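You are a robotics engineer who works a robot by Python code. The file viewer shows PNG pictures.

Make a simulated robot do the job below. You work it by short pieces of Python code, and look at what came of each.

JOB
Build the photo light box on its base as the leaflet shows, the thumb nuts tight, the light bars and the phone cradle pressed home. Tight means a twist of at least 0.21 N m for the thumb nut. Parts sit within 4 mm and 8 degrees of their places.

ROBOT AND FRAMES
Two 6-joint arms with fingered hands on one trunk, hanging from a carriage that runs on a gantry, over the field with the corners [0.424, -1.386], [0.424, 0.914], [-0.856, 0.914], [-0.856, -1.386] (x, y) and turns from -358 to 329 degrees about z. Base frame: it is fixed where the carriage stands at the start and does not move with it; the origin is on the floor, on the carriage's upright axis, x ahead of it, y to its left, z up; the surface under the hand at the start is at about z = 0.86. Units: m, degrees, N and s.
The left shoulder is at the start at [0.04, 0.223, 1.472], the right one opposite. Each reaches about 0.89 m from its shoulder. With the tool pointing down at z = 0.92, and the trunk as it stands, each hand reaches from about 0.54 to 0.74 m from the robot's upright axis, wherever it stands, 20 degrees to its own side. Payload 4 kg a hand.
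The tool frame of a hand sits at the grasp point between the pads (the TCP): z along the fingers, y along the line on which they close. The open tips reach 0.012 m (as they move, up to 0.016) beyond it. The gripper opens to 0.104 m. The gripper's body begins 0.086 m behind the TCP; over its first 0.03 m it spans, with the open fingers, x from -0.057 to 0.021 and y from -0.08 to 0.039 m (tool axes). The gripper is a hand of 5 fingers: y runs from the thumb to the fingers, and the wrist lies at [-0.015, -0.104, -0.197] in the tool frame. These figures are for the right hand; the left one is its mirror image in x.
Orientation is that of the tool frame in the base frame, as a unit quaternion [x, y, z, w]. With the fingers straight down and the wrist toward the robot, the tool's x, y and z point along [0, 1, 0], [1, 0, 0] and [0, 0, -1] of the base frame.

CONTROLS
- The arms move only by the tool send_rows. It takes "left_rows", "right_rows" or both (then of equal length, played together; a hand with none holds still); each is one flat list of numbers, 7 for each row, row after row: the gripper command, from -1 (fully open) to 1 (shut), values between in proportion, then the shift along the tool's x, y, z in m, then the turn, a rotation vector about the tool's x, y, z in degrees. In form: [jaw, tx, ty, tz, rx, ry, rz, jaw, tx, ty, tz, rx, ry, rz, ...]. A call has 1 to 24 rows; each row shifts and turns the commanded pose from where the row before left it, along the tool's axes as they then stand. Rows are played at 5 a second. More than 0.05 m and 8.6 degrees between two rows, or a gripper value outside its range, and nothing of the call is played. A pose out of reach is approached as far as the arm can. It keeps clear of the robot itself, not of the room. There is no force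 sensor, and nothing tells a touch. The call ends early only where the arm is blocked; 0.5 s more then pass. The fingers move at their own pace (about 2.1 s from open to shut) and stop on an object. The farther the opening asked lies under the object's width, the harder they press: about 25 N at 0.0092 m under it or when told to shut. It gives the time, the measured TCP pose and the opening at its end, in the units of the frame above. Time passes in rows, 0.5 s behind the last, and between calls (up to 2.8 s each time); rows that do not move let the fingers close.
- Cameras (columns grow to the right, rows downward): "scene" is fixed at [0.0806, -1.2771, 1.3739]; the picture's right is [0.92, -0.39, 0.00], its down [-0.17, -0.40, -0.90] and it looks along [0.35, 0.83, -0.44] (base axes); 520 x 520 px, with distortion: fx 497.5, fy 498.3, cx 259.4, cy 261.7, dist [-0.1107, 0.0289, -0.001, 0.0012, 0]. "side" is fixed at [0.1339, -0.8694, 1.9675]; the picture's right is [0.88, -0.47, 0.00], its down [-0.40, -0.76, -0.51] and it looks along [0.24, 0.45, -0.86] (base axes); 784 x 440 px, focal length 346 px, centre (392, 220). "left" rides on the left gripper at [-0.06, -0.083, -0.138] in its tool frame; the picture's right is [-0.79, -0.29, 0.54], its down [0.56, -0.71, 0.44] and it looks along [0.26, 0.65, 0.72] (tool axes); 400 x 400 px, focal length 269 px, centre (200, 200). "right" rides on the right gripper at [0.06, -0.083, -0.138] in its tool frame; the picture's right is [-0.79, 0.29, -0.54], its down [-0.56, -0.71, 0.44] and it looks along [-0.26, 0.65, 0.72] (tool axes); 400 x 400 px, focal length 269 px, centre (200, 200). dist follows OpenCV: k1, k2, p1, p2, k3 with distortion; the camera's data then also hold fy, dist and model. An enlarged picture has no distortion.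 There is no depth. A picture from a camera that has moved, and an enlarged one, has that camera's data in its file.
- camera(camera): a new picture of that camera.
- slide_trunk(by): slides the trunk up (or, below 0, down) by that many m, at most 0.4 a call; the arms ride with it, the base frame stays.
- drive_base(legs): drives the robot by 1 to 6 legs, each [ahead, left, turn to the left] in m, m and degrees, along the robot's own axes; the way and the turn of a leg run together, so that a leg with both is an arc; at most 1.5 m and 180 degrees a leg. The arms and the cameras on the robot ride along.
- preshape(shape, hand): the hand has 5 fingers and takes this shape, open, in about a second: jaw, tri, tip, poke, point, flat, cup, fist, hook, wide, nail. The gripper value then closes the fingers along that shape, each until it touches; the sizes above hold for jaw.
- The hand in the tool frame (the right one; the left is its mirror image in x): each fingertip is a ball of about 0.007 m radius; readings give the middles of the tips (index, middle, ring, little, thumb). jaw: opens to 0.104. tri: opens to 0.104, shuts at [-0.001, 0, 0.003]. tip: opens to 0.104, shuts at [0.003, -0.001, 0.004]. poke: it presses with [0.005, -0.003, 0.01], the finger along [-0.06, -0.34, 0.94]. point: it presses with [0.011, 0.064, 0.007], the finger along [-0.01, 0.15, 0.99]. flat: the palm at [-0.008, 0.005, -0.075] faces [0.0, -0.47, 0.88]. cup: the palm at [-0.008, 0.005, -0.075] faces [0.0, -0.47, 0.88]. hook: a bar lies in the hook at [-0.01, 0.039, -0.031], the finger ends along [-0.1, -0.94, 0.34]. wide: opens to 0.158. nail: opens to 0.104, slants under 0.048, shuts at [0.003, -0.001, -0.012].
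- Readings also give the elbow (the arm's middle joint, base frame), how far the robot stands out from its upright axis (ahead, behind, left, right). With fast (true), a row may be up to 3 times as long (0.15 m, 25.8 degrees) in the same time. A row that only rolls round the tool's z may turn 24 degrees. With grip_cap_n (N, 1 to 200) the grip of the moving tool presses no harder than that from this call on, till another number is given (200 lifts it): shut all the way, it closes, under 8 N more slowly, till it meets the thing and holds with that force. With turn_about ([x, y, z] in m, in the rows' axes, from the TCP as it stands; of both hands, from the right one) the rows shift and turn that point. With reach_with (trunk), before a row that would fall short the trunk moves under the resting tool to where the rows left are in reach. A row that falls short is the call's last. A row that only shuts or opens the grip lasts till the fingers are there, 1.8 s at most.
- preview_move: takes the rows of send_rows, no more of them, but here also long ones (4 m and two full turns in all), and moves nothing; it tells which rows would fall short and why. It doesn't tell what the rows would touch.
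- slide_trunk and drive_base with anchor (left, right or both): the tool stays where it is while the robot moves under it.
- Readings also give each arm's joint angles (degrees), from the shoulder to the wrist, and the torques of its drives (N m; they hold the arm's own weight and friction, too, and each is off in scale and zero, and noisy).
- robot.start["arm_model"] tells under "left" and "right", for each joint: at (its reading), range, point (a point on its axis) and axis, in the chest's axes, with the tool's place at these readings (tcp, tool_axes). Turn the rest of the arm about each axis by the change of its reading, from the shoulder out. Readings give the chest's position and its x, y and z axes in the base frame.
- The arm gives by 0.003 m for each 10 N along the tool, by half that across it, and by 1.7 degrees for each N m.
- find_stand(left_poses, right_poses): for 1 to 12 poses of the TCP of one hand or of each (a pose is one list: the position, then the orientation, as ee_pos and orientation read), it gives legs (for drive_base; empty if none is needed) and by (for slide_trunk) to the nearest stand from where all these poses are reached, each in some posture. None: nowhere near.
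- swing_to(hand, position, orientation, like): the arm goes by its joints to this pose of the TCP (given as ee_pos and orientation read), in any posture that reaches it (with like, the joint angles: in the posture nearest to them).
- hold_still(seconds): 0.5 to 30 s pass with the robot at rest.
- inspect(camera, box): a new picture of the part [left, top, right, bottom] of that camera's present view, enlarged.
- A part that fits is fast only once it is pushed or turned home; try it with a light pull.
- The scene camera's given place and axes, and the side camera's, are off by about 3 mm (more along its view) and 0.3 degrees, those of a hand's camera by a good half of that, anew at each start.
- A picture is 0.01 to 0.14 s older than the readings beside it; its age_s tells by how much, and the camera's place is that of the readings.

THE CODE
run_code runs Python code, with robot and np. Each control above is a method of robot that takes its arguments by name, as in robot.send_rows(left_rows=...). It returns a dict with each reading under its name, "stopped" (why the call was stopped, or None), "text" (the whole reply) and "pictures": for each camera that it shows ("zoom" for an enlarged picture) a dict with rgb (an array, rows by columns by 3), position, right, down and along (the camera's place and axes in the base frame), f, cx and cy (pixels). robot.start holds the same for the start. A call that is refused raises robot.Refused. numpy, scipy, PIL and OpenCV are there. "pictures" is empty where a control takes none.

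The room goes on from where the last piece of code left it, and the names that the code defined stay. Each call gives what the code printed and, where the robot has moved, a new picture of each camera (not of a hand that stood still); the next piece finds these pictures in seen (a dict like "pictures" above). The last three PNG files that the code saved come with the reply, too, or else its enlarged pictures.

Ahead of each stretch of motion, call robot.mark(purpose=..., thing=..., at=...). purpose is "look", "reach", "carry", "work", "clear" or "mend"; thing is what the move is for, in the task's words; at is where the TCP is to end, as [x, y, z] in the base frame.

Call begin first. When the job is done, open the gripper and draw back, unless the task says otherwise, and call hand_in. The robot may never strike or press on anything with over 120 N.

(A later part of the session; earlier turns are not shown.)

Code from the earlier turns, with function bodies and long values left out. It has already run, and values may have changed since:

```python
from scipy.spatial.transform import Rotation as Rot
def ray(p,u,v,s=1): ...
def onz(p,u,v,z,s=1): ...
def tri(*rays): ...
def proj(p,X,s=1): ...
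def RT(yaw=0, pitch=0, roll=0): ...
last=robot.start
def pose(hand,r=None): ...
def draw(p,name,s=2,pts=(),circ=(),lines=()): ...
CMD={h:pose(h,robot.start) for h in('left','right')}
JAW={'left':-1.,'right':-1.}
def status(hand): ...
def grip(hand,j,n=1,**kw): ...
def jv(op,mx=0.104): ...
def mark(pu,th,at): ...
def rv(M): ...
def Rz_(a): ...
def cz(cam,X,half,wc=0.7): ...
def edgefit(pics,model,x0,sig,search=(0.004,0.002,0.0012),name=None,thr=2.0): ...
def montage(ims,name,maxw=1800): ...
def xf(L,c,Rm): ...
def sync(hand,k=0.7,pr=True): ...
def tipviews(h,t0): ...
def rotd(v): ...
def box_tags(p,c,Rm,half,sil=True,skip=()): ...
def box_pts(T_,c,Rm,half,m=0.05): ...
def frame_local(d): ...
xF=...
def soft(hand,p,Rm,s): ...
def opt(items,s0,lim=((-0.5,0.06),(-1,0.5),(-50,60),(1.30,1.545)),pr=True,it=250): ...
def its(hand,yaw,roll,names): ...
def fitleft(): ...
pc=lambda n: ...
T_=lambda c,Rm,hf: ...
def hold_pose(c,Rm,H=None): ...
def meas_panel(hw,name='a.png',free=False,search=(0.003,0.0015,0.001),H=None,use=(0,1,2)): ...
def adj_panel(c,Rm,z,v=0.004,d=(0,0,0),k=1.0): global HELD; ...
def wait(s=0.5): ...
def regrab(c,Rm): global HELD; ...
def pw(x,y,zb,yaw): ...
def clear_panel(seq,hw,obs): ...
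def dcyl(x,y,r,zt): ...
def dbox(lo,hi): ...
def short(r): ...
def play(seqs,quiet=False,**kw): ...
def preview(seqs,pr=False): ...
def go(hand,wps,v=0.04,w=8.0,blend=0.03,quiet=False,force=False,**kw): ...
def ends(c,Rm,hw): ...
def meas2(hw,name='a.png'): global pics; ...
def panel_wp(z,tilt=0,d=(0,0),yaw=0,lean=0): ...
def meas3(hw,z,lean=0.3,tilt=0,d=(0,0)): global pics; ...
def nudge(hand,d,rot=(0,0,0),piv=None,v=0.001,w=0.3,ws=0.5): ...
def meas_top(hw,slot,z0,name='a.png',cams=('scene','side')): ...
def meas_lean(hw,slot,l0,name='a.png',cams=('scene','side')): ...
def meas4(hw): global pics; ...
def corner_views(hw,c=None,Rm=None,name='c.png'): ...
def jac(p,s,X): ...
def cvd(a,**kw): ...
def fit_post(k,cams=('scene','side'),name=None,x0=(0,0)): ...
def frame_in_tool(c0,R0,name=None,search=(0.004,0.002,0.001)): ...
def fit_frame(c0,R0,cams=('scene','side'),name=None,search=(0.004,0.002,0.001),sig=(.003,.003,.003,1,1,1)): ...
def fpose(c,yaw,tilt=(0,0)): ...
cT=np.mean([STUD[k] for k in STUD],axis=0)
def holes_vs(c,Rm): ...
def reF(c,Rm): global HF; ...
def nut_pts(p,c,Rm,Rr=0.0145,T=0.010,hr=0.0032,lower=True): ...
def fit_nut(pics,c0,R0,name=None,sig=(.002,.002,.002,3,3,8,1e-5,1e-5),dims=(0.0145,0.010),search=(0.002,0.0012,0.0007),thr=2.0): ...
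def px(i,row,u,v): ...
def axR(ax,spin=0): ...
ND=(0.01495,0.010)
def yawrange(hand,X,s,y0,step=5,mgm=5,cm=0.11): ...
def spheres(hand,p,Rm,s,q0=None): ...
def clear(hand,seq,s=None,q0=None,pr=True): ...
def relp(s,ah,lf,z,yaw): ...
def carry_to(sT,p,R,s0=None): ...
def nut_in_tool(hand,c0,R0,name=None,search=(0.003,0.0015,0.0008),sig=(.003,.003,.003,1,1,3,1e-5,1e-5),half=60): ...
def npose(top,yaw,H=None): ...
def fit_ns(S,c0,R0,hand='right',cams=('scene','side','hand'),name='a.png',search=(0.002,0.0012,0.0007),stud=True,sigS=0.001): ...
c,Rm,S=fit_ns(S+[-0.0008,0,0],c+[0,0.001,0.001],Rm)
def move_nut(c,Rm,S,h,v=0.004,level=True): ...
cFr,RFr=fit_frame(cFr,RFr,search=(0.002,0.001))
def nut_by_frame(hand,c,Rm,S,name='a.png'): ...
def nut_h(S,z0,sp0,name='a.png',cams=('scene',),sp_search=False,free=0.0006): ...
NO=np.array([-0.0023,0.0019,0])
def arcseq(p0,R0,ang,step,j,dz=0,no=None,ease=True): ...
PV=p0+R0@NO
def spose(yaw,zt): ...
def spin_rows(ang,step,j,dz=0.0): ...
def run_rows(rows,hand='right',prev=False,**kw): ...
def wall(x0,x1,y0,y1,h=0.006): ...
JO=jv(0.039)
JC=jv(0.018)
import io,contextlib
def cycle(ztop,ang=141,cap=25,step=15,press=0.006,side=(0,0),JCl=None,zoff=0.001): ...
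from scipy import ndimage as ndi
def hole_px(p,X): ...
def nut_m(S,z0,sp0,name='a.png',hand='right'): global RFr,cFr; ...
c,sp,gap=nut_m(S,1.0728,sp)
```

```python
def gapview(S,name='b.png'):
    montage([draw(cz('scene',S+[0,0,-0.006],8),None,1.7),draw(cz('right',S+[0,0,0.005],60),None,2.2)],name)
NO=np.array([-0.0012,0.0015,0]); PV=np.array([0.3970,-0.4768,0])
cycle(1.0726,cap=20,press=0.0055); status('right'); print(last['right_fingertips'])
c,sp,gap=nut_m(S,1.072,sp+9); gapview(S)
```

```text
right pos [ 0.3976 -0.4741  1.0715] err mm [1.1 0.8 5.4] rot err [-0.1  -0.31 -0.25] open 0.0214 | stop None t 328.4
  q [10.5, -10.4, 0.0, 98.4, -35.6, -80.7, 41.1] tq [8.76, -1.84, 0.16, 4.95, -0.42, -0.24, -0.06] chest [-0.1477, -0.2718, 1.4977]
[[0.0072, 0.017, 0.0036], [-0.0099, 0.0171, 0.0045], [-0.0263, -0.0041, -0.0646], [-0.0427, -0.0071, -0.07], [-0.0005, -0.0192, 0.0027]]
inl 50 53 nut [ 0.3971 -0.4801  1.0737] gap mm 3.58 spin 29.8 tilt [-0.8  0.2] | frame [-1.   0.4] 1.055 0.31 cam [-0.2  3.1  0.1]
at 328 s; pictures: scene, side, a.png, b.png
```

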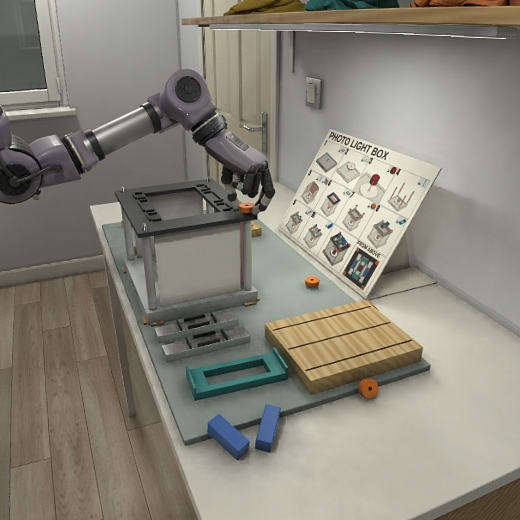

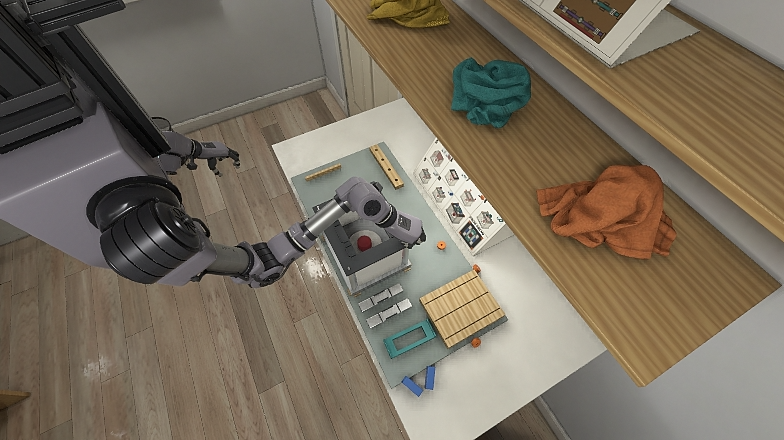

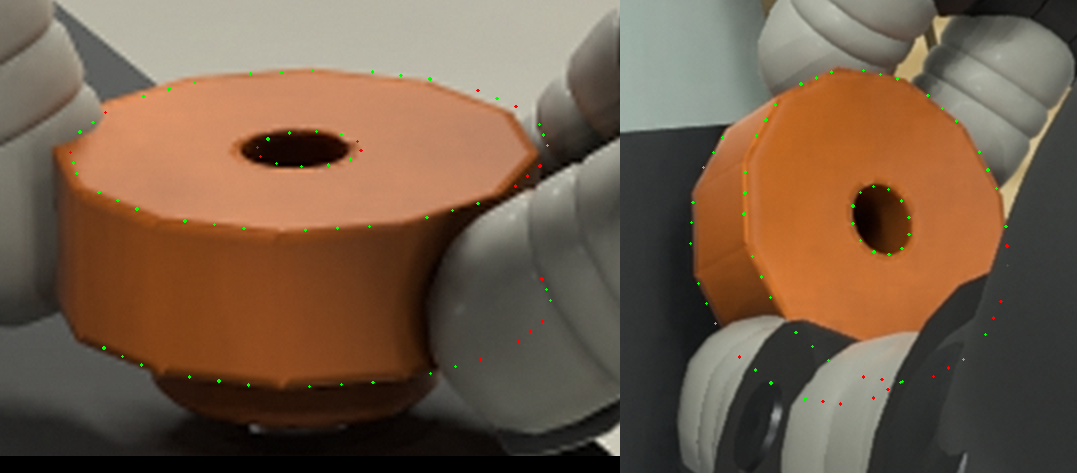

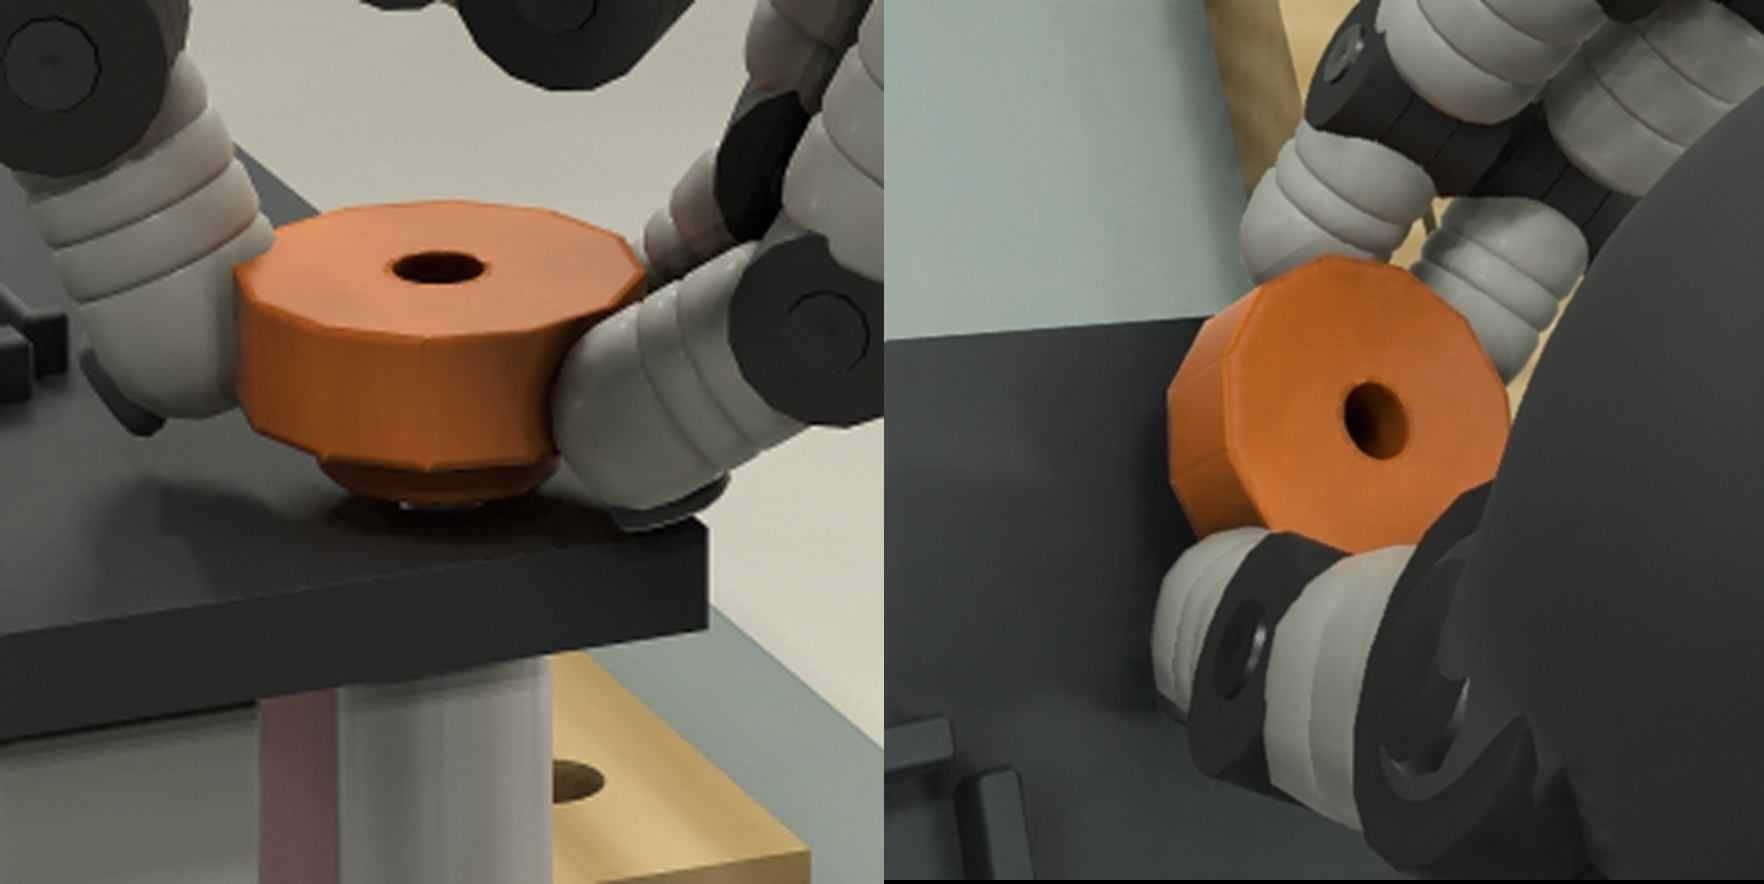

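```python
def back(ztop,ang=141,zoff=0.001):
    p,R=CMD['right']; pv=p+R@NO; d=R.T@(np.array([PV[0],PV[1],ztop-zoff])-pv)
    return [[JAW['right'],*d,0,0,0],[JO,0,0,0,0,0,0]]+spin_rows(ang,22,JO)
def nut_f(S,z0,sp0,name='a.png'):
    c0=np.array([S[0],S[1],z0]); ps=cz('scene',c0-[0,0,0.008],14); pd=cz('side',c0-[0,0,0.005],10)
    h1,h2=hole_px(ps,c0),hole_px(pd,c0)
    if h1 and h2: c0,e=tri(ray(ps,*h1,1),ray(pd,*h2,1))
    best=None
    for sp1 in(sp0,sp0+10,sp0+20):
        with contextlib.redirect_stdout(io.StringIO()) as o:
            c,Rm=fit_nut([ps,pd],c0,Rz_(sp1),sig=(.002,.002,.002,1,1,5,1e-5,1e-5),dims=ND,search=(0.0015,0.001,0.0006),name=name)
        w=o.getvalue().split(); sc=int(w[5])+int(w[14])-30*(float(w[8])+float(w[17]))
        if best is None or sc>best[0]: best=(sc,c,Rm,w)
    sc,c,Rm,w=best; spn=np.degrees(np.arctan2(Rm[1,0],Rm[0,0]))%30
    print('inl',w[5],w[14],bool(h1),bool(h2),'nut',np.round(c,4),'gap mm',round((c[2]-1.070)*1e3,2),'spin',round(spn,1),'tilt',np.round(np.degrees(Rm[:2,2]),1)); return c,spn
run_rows(back(1.0728))
c,sp=nut_f(S,1.073,sp)
```

```text
inl 54 29 True False nut [ 0.3984 -0.4768  1.0727] gap mm 2.66 spin 4.2 tilt [0.6 0.1]
at 332 s; pictures: scene, right, side, a.png
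```

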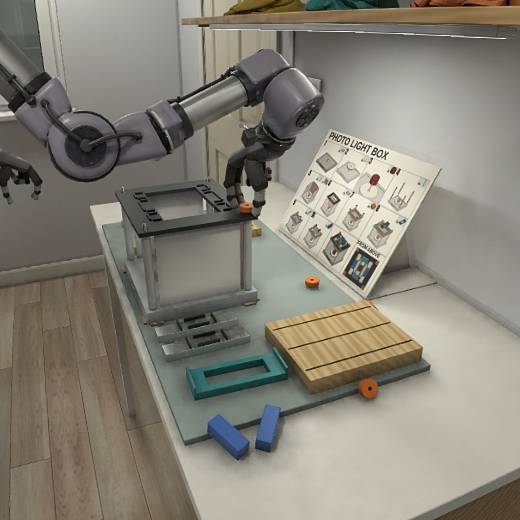

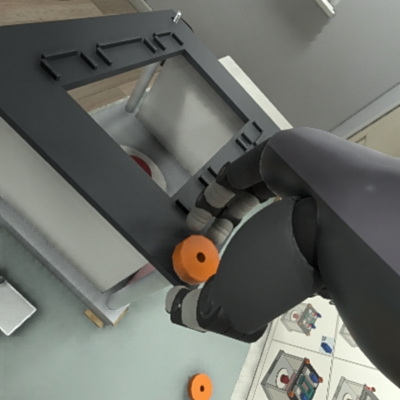

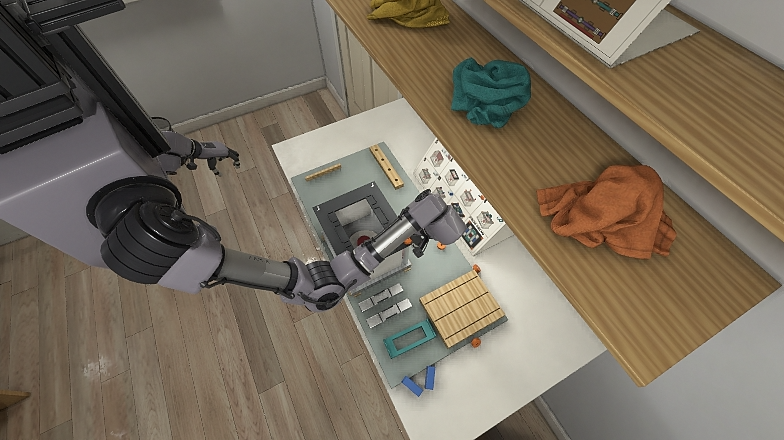

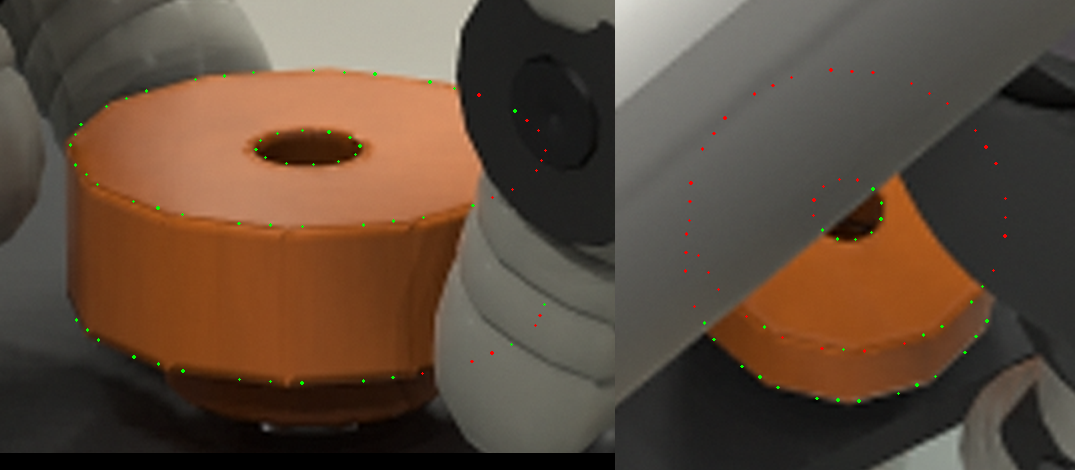

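```python
import time, inspect
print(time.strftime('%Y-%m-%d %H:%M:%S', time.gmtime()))
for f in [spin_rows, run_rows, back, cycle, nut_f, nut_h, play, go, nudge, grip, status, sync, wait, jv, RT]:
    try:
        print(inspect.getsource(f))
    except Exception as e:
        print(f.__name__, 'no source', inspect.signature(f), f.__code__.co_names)
print(NO,PV,JO,JC,S)
status()
```

```text
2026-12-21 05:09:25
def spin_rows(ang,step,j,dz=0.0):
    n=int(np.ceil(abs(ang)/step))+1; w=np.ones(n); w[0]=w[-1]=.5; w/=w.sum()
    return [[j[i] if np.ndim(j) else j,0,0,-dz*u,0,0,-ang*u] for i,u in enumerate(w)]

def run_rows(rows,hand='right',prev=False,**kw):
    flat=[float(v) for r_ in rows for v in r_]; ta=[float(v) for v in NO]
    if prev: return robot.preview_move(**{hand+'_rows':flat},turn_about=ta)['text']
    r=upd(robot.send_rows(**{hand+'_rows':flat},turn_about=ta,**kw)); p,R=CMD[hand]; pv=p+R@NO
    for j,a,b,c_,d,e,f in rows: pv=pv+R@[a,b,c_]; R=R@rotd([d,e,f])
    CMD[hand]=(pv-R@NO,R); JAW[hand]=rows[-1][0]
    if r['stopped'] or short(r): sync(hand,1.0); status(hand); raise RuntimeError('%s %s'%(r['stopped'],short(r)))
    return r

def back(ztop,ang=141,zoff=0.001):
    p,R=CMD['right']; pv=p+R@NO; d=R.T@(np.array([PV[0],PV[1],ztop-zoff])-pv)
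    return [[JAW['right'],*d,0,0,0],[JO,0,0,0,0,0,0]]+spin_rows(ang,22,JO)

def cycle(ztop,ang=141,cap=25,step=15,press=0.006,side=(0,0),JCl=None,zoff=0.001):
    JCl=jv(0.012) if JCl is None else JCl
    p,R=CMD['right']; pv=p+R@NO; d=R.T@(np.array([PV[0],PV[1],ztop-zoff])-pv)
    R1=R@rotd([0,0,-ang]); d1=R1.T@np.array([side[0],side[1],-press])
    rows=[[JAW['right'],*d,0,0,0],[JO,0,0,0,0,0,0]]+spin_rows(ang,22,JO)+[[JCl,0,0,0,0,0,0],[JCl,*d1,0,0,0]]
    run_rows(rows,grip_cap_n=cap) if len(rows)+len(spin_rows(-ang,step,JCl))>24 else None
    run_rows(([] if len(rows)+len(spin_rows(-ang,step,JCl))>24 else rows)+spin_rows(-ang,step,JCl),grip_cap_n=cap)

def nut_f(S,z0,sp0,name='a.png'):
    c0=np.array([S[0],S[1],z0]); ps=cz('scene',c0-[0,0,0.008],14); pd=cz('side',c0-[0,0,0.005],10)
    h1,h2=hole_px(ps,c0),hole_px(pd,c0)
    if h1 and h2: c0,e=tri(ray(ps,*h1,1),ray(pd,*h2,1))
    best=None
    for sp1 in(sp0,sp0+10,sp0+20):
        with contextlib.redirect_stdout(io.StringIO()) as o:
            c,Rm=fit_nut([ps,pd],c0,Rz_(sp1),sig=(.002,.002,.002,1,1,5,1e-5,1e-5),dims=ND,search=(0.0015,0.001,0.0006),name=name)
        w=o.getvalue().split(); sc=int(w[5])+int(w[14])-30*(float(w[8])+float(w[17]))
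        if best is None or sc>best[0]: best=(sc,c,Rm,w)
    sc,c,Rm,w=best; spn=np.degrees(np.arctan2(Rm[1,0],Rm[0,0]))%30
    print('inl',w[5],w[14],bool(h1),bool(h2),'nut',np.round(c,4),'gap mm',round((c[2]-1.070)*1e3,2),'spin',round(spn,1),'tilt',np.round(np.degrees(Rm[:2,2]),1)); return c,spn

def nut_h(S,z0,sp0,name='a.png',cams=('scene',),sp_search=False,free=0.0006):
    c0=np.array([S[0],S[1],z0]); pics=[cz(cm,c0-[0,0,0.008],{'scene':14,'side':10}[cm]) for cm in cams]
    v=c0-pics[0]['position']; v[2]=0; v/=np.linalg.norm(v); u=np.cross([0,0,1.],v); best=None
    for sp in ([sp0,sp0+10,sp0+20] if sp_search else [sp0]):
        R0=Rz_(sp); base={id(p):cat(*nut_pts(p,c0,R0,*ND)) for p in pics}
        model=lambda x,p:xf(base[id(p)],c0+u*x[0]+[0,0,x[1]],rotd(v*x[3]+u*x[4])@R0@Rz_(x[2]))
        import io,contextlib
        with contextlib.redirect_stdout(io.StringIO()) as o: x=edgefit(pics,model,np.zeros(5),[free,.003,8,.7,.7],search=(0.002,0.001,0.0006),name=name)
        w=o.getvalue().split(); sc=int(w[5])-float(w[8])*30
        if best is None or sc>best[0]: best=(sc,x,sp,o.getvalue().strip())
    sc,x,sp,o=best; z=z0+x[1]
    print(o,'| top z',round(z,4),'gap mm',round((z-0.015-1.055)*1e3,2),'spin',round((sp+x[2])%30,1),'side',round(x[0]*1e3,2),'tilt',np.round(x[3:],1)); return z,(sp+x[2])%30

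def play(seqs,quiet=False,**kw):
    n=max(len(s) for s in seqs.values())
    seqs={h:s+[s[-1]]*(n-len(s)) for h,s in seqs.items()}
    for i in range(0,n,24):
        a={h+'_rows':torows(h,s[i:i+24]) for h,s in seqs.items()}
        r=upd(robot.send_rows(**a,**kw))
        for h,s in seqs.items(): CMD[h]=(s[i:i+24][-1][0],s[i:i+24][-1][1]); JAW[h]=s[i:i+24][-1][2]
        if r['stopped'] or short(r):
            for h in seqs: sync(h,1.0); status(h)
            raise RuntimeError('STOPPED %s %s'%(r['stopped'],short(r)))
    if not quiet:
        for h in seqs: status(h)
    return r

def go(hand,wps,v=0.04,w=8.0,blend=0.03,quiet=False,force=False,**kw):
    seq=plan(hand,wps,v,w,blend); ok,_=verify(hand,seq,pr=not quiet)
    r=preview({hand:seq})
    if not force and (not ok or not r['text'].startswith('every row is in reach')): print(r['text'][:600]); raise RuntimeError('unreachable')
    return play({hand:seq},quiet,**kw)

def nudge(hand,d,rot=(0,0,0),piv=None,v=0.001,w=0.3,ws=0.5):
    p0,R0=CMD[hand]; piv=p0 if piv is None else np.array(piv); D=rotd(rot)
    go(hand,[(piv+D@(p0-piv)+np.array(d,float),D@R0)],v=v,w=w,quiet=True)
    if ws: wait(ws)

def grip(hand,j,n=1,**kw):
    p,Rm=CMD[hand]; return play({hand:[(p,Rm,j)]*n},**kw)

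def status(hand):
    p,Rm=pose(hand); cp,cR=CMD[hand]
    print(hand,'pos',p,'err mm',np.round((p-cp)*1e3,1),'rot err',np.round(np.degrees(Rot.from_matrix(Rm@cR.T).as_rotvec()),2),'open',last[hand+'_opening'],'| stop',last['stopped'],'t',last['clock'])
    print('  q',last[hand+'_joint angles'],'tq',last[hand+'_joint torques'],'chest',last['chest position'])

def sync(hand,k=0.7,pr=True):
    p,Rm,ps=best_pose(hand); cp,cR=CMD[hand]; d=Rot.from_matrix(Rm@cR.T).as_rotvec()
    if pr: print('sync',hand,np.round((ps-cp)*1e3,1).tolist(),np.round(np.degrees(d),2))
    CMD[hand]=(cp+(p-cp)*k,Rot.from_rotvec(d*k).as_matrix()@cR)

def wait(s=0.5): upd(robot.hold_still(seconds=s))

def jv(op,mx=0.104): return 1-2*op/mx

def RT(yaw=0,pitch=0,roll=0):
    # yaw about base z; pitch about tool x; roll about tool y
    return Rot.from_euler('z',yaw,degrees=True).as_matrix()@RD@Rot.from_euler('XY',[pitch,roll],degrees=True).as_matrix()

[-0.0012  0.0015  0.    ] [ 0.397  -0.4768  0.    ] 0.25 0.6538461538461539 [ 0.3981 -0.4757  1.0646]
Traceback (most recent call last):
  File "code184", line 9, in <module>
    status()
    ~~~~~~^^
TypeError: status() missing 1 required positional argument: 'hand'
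at 332 s; pictures: none, as the robot has not moved
```

```python
JC=jv(0.012)
def stroke(ztop,ang=141,cap=20,press=0.0055,step=15,pitch=0.001,doback=True,side=(0,0)):
    # hand is open at the top of its back swing
    p,R=CMD['right']; d1=R.T@np.array([side[0],side[1],-press])
    rows=[[JC,0,0,0,0,0,0],[JC,*d1,0,0,0]]+spin_rows(-ang,step,JC,dz=-pitch*ang/360)
    r=run_rows(rows,grip_cap_n=cap)
    print('open',last['right_opening'],'tq',last['right_joint torques'],'err',np.round((pose('right')[0]-CMD['right'][0])*1e3,1), 'yaw err',np.round(np.degrees(Rot.from_matrix(pose('right')[1]@CMD['right'][1].T).as_rotvec()),2))
    z=ztop-pitch*ang/360
    if doback: run_rows(back(max(z,1.070),ang))
    return z
status('right'); print(CMD['right'][0]+CMD['right'][1]@NO)
mark('work','thumb nut',CMD['right'][0])
z=1.0727
for i in range(3): z=stroke(z)
wait(0.5)
c,sp=nut_f(S,z,10)
```

```text
right pos [ 0.3962 -0.4776  1.0717] err mm [-0.   1.  -0.1] rot err [ 0.23  0.03 -0.18] open 0.0403 | stop None t 331.8
  q [28.2, 16.6, 0.0, 82.7, 55.7, -111.7, -83.2] tq [16.83, 4.26, 0.16, 6.67, -0.04, -0.05, 0.04] chest [-0.1482, -0.2718, 1.4977]
[ 0.397  -0.4768  1.0718]
open 0.0201 tq [10.18, -1.98, 0.13, 5.52, -0.71, 0.12, 0.02] err [ 2.4 -0.2  4.5] yaw err [ 0.1  -0.2  -0.25]
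open 0.0215 tq [9.57, -1.3, 0.29, 5.6, -0.57, 0.0, -0.01] err [0.5 0.5 6.1] yaw err [ 0.05 -0.1  -0.25]
open 0.0219 tq [9.49, -1.91, 0.21, 5.19, -0.74, 0.06, 0.02] err [ 2.5 -0.6  6. ] yaw err [-0.2  -0.36  0.  ]
inl 58 35 True False nut [ 0.3983 -0.4766  1.0715] gap mm 1.54 spin 26.1 tilt [0.6 0.2]
at 354 s; pictures: scene, side, a.png
```

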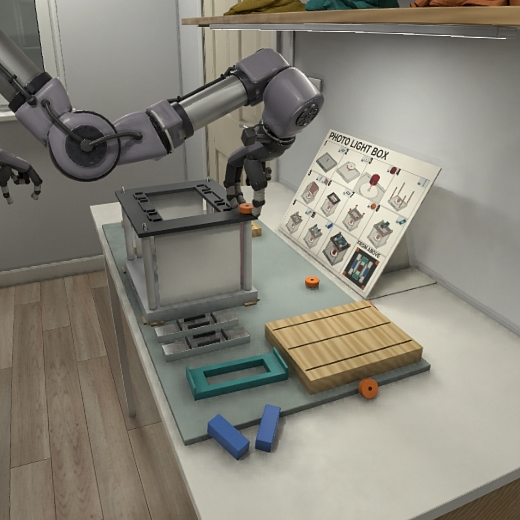

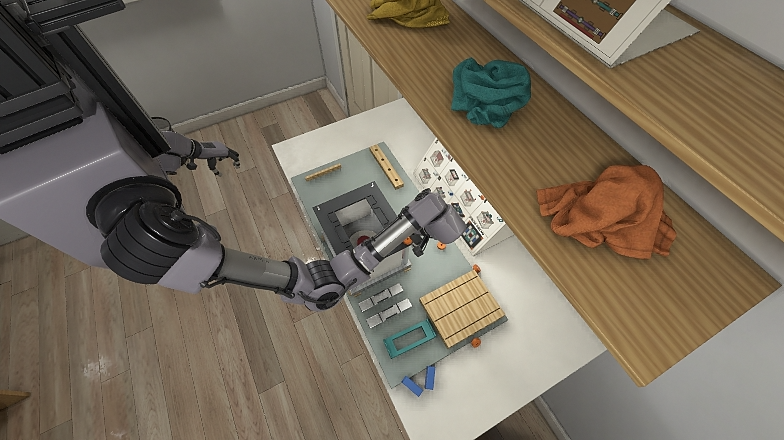

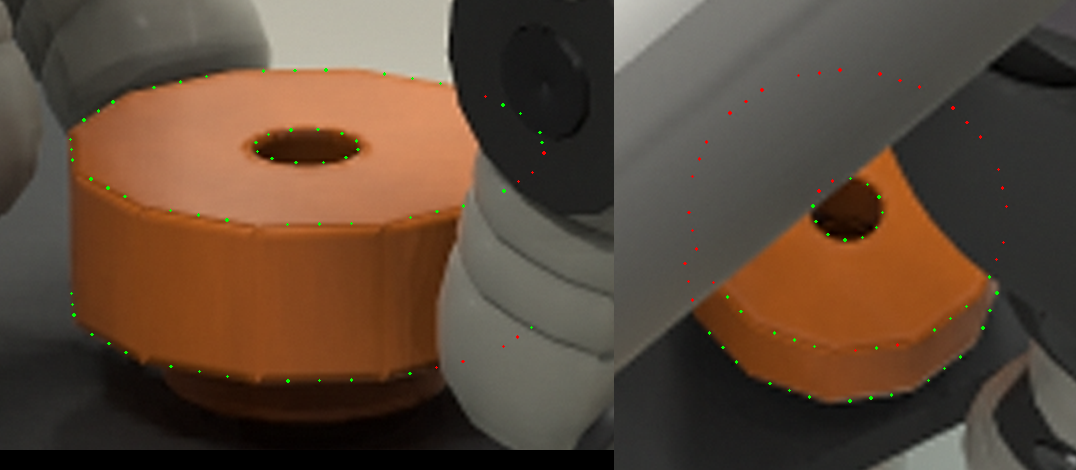

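```python
z=1.0715
for i in range(3): z=stroke(z)
wait(0.5)
c,sp=nut_f(S,z,10)
```

```text
open 0.0218 tq [9.74, -2.03, 0.2, 5.18, -0.78, 0.14, -0.01] err [1.3 0.3 6.9] yaw err [-0.3  -0.41  0.1 ]
open 0.0222 tq [9.09, -1.55, 0.15, 4.87, -0.48, -0.08, -0.06] err [2.1 0.3 6.4] yaw err [ 0.05 -0.36 -0.25]
open 0.0204 tq [8.18, -1.58, 0.26, 5.08, -0.83, -0.37, -0.07] err [ 0.8 -0.8  7.1] yaw err [ 0.05 -0.1  -0.25]
inl 54 35 True False nut [ 0.398  -0.4766  1.0704] gap mm 0.39 spin 25.4 tilt [0.6 0.1]
at 376 s; pictures: scene, side, a.png
```

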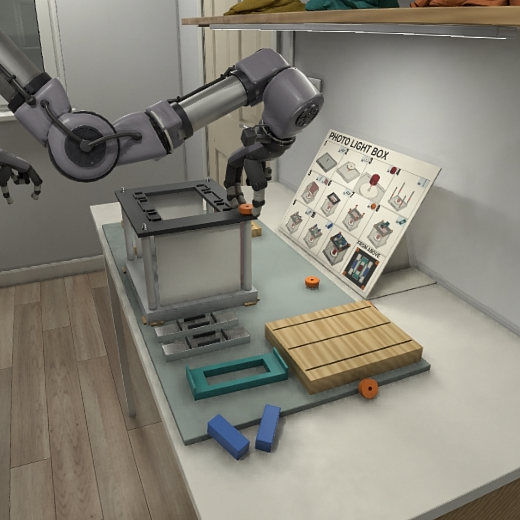

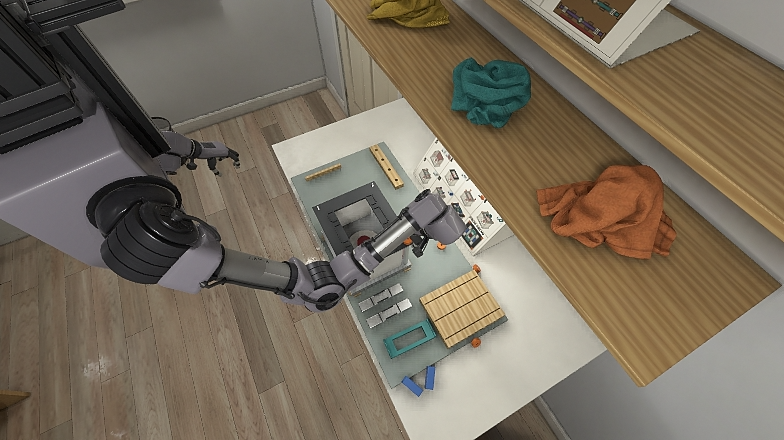

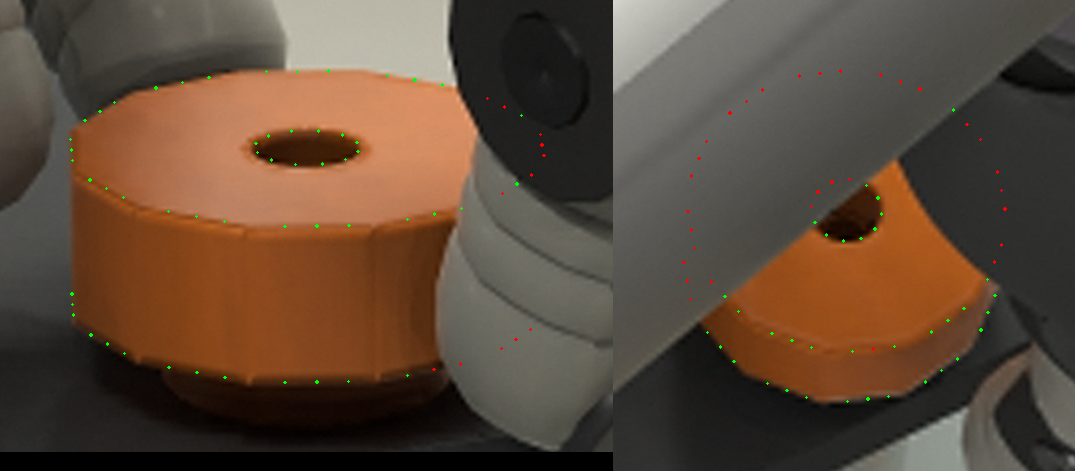

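```python
def rd(hand='right'):
    p,R=pose(hand); cp,cR=CMD[hand]
    print('yaw',round(np.degrees(np.arctan2(cR[1,1],cR[0,1])),1),'open',last[hand+'_opening'],'tq',last[hand+'_joint torques'],'err',np.round((p-cp)*1e3,1),'rot',np.round(np.degrees(Rot.from_matrix(R@cR.T).as_rotvec()),2))
    return last[hand+'_joint torques'][6]
p,R=CMD['right']; d1=R.T@np.array([0,0,-0.0055])
run_rows([[JC,0,0,0,0,0,0],[JC,*d1,0,0,0]]+spin_rows(-81,15,JC),grip_cap_n=20); t=rd()
for k in range(2):
    if abs(t)>0.28: break
    run_rows(spin_rows(-30,15,JC)); t=rd()
```

```text
yaw 24.0 open 0.0209 tq [7.52, 3.04, 0.12, 5.03, -0.73, 0.0, -0.05] err [1.5 1.2 6.5] rot [ 0.07 -0.32 -0.17]
yaw -6.0 open 0.0209 tq [7.68, 0.69, 0.21, 4.62, -0.83, -0.16, -0.03] err [1.5 1.4 6.7] rot [ 0.06 -0.41  0.16]
yaw -36.0 open 0.0209 tq [8.94, -1.28, 0.26, 4.68, -0.96, -0.31, -0.02] err [ 1.  -0.2  6.8] rot [ 0.21 -0.15 -0.36]
at 381 s; pictures: scene, right, side
```

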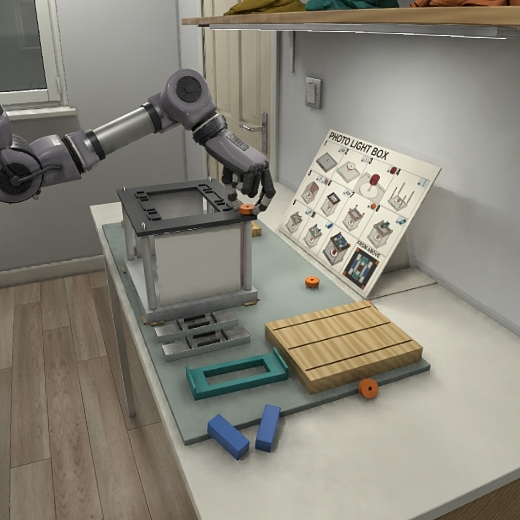

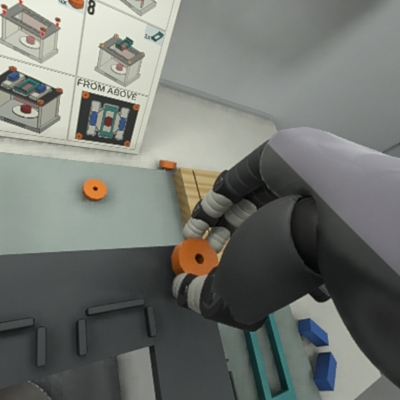

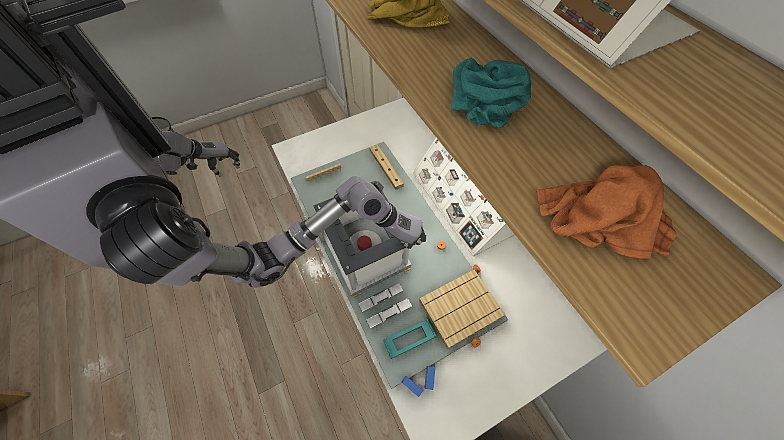

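```python
run_rows(back(1.0702)); wait(0.5); rd()
c,sp=nut_f(S,1.070,4)
```

```text
yaw 105.0 open 0.0391 tq [16.53, 4.31, 0.22, 6.98, 0.01, 0.05, 0.07] err [-0.3  1.1  3.2] rot [ 0.21  0.14 -0.3 ]
inl 54 34 True False nut [ 0.3979 -0.4765  1.07  ] gap mm 0.03 spin 8.1 tilt [0.4 0.1]
at 385 s; pictures: scene, right, side, a.png
```

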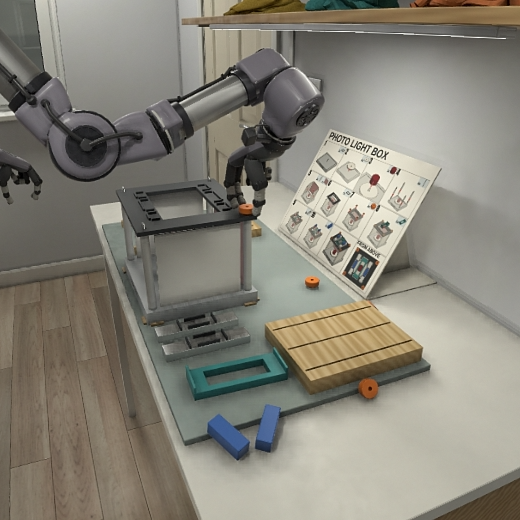

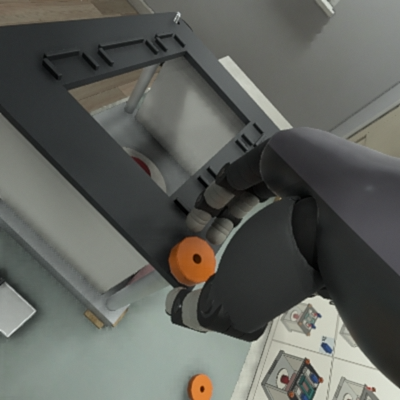

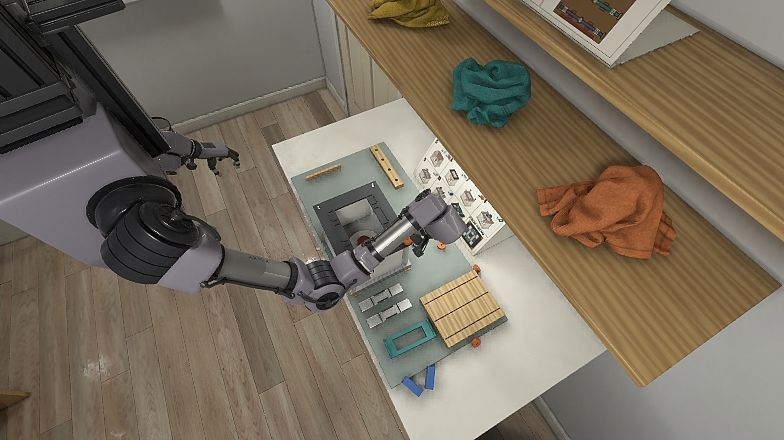

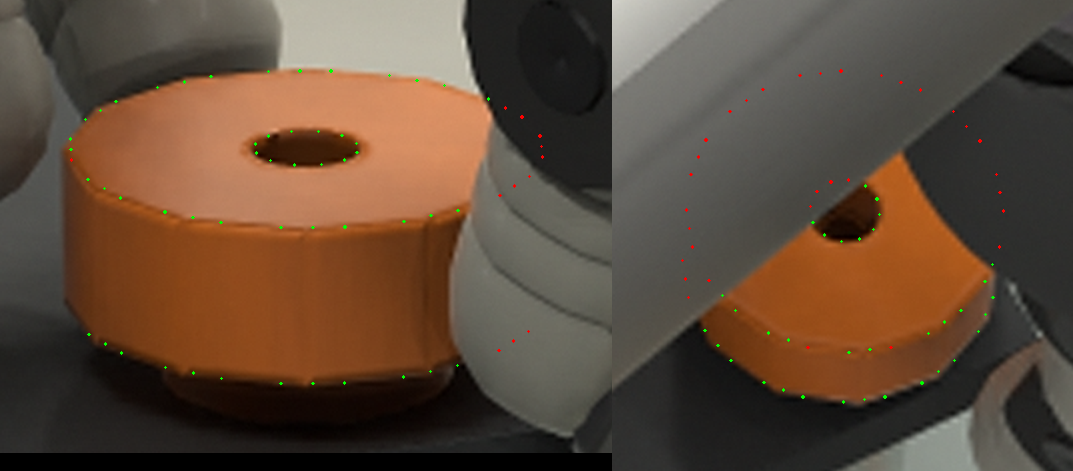

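```python
status('right'); sync('right',1.0)
p,R=CMD['right']; pv=p+R@NO; d=R.T@(np.array([PV[0],PV[1],1.069])-pv); print(d)
d1=R.T@np.array([0,0,-0.0045])
run_rows([[JO,*d,0,0,0],[JC,0,0,0,0,0,0],[JC,*d1,0,0,0]]+spin_rows(-30,15,JC),grip_cap_n=20); t=rd()
c,sp=nut_f(S,1.070,8)
```

```text
right pos [ 0.3959 -0.4775  1.0724] err mm [-0.3  1.1  3.2] rot err [ 0.21  0.14 -0.3 ] open 0.0391 | stop None t 385.2
  q [28.3, 16.5, 0.0, 82.6, 55.7, -111.8, -82.9] tq [16.53, 4.31, 0.22, 6.98, 0.01, 0.05, 0.07] chest [-0.1481, -0.2717, 1.4977]
sync right [[-0.3, 1.1, 3.2], [0.2, 1.1, 2.4], [0.4, -1.0, 3.4]] [ 0.21  0.21 -0.26]
[ 0.0002 -0.0004  0.0032]
yaw 74.7 open 0.0211 tq [11.32, 7.11, 0.21, 5.26, -1.14, 0.5, 0.0] err [-0.3  1.6  2.3] rot [ 0.27 -0.04  0.55]
Traceback (most recent call last):
  File "code190", line 5, in <module>
    c,sp=nut_f(S,1.070,8)
         ~~~~~^^^^^^^^^^^
  File "code183", line 6, in nut_f
    h1,h2=hole_px(ps,c0),hole_px(pd,c0)
                         ~~~~~~~^^^^^^^
  File "code181", line 6, in hole_px
    top=np.percentile(r[orange&near],70); dark=(r<0.55*top)
IndexError: index -1 is out of bounds for axis 0 with size 0
at 387 s; pictures: scene, right, side, 1098_zoom.png, 1099_zoom.png
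```

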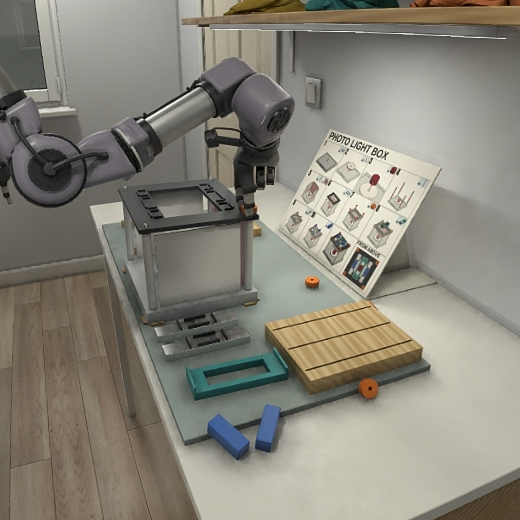

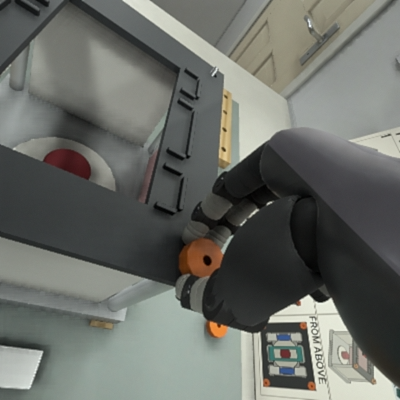

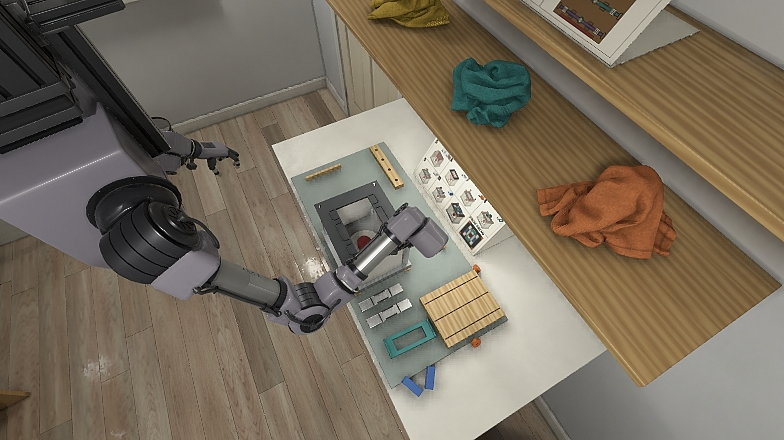

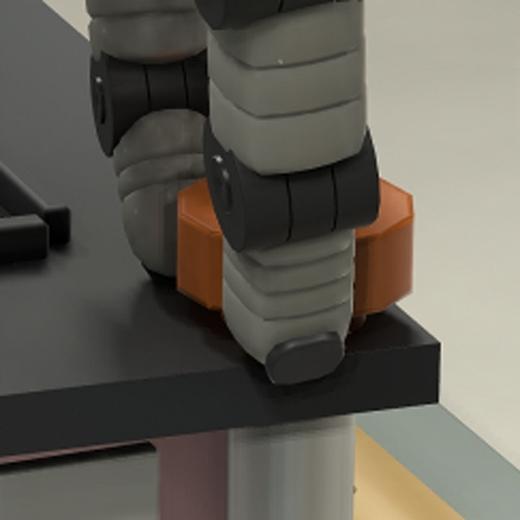

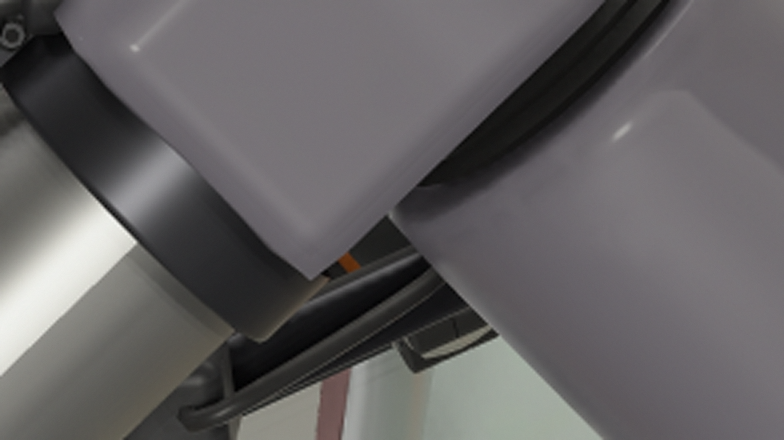

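```python
from PIL import Image
r=robot.inspect(camera='scene',box=[100,160,280,340]); Image.fromarray(r['pictures']['zoom']['rgb']).resize((1040,1040)).save('a.png')
r=robot.inspect(camera='side',box=[300,170,440,310]); Image.fromarray(r['pictures']['zoom']['rgb']).save('b.png')
```

```text
at 387 s; pictures: a.png, b.png
```

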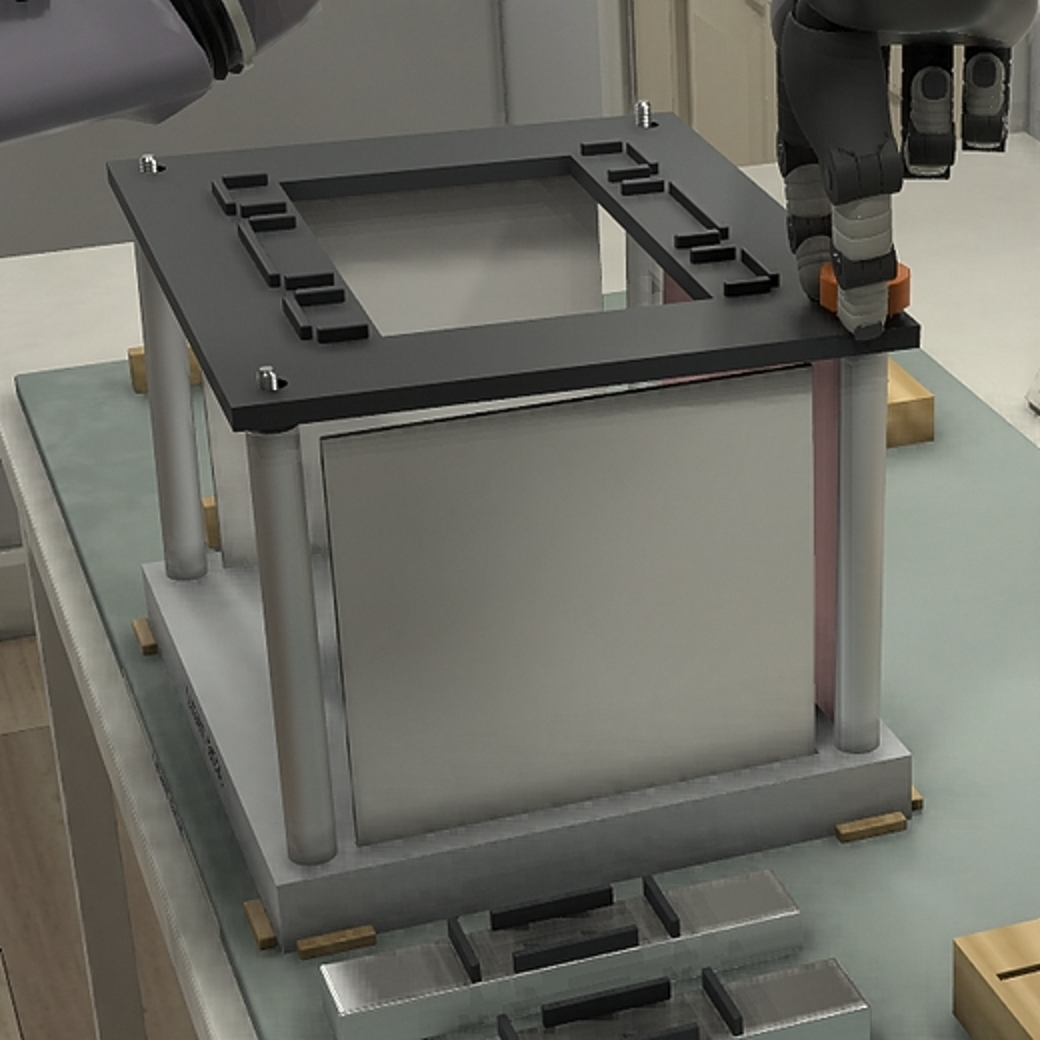

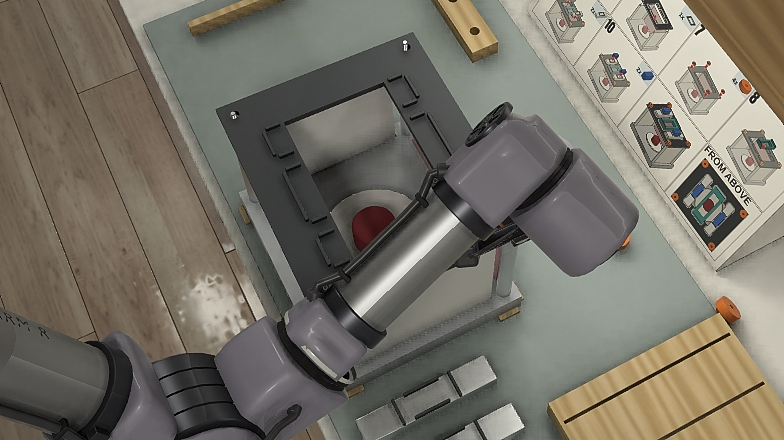

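```python
print(cFr, np.round(RFr,3))
c1,R1=fit_frame(cFr+[0.003,-0.002,0.001],rotd([0,0,-1.5])@RFr)
print(c1, np.degrees(rv(R1@RFr.T)))
```

```text
[ 0.3021 -0.3611  1.055 ] [[-0.005 -1.    -0.001]
 [ 1.    -0.005 -0.   ]
 [ 0.    -0.001  1.   ]]
  edges 170 / 176 inl 154 med mm 0.1
  edges 138 / 176 inl 90 med mm 0.29
[ 0.307  -0.3636  1.0586] [ 0.014   1.3717 -1.2033]
at 387 s; pictures: 1103_zoom.png, 1104_zoom.png
```

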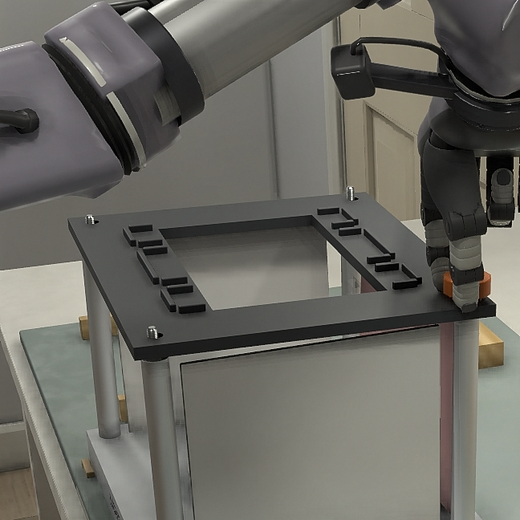

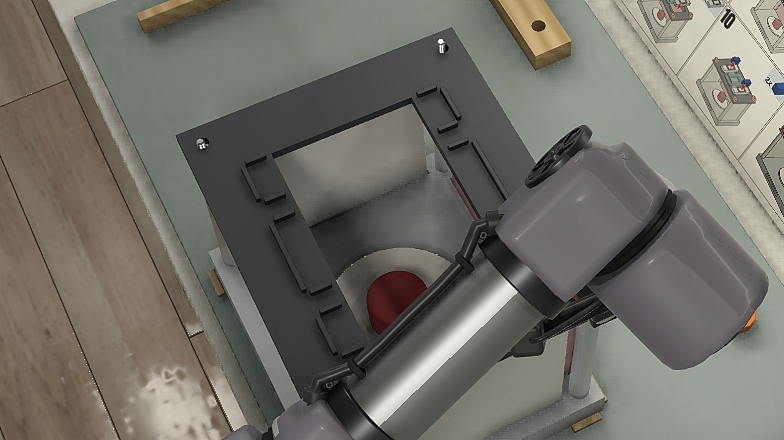

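```python
p,R=CMD['right']; d=R.T@np.array([0,0,0.0035])
run_rows([[JC,*(d/2),0,0,-1.5],[JC,*(d/2),0,0,-1.5],[JO,0,0,0,0,0,0]]); wait(0.5); rd()
c2,R2=fit_frame(cFr+[0.002,-0.001,0.0],rotd([0,0,-0.6])@RFr,name='a.png')
print(c2, np.degrees(rv(R2@RFr.T)))
```

```text
yaw 77.7 open 0.0411 tq [13.95, 5.4, 0.15, 7.1, -0.05, 0.32, 0.02] err [-0.3  0.2 -0.5] rot [ 0.15 -0.02 -0.14]
  edges 173 / 176 inl 155 med mm 0.07
  edges 156 / 176 inl 108 med mm 0.18
[ 0.3035 -0.3598  1.0551] [ 0.0239  0.0824 -0.8904]
at 390 s; pictures: scene, right, side, a.png
```

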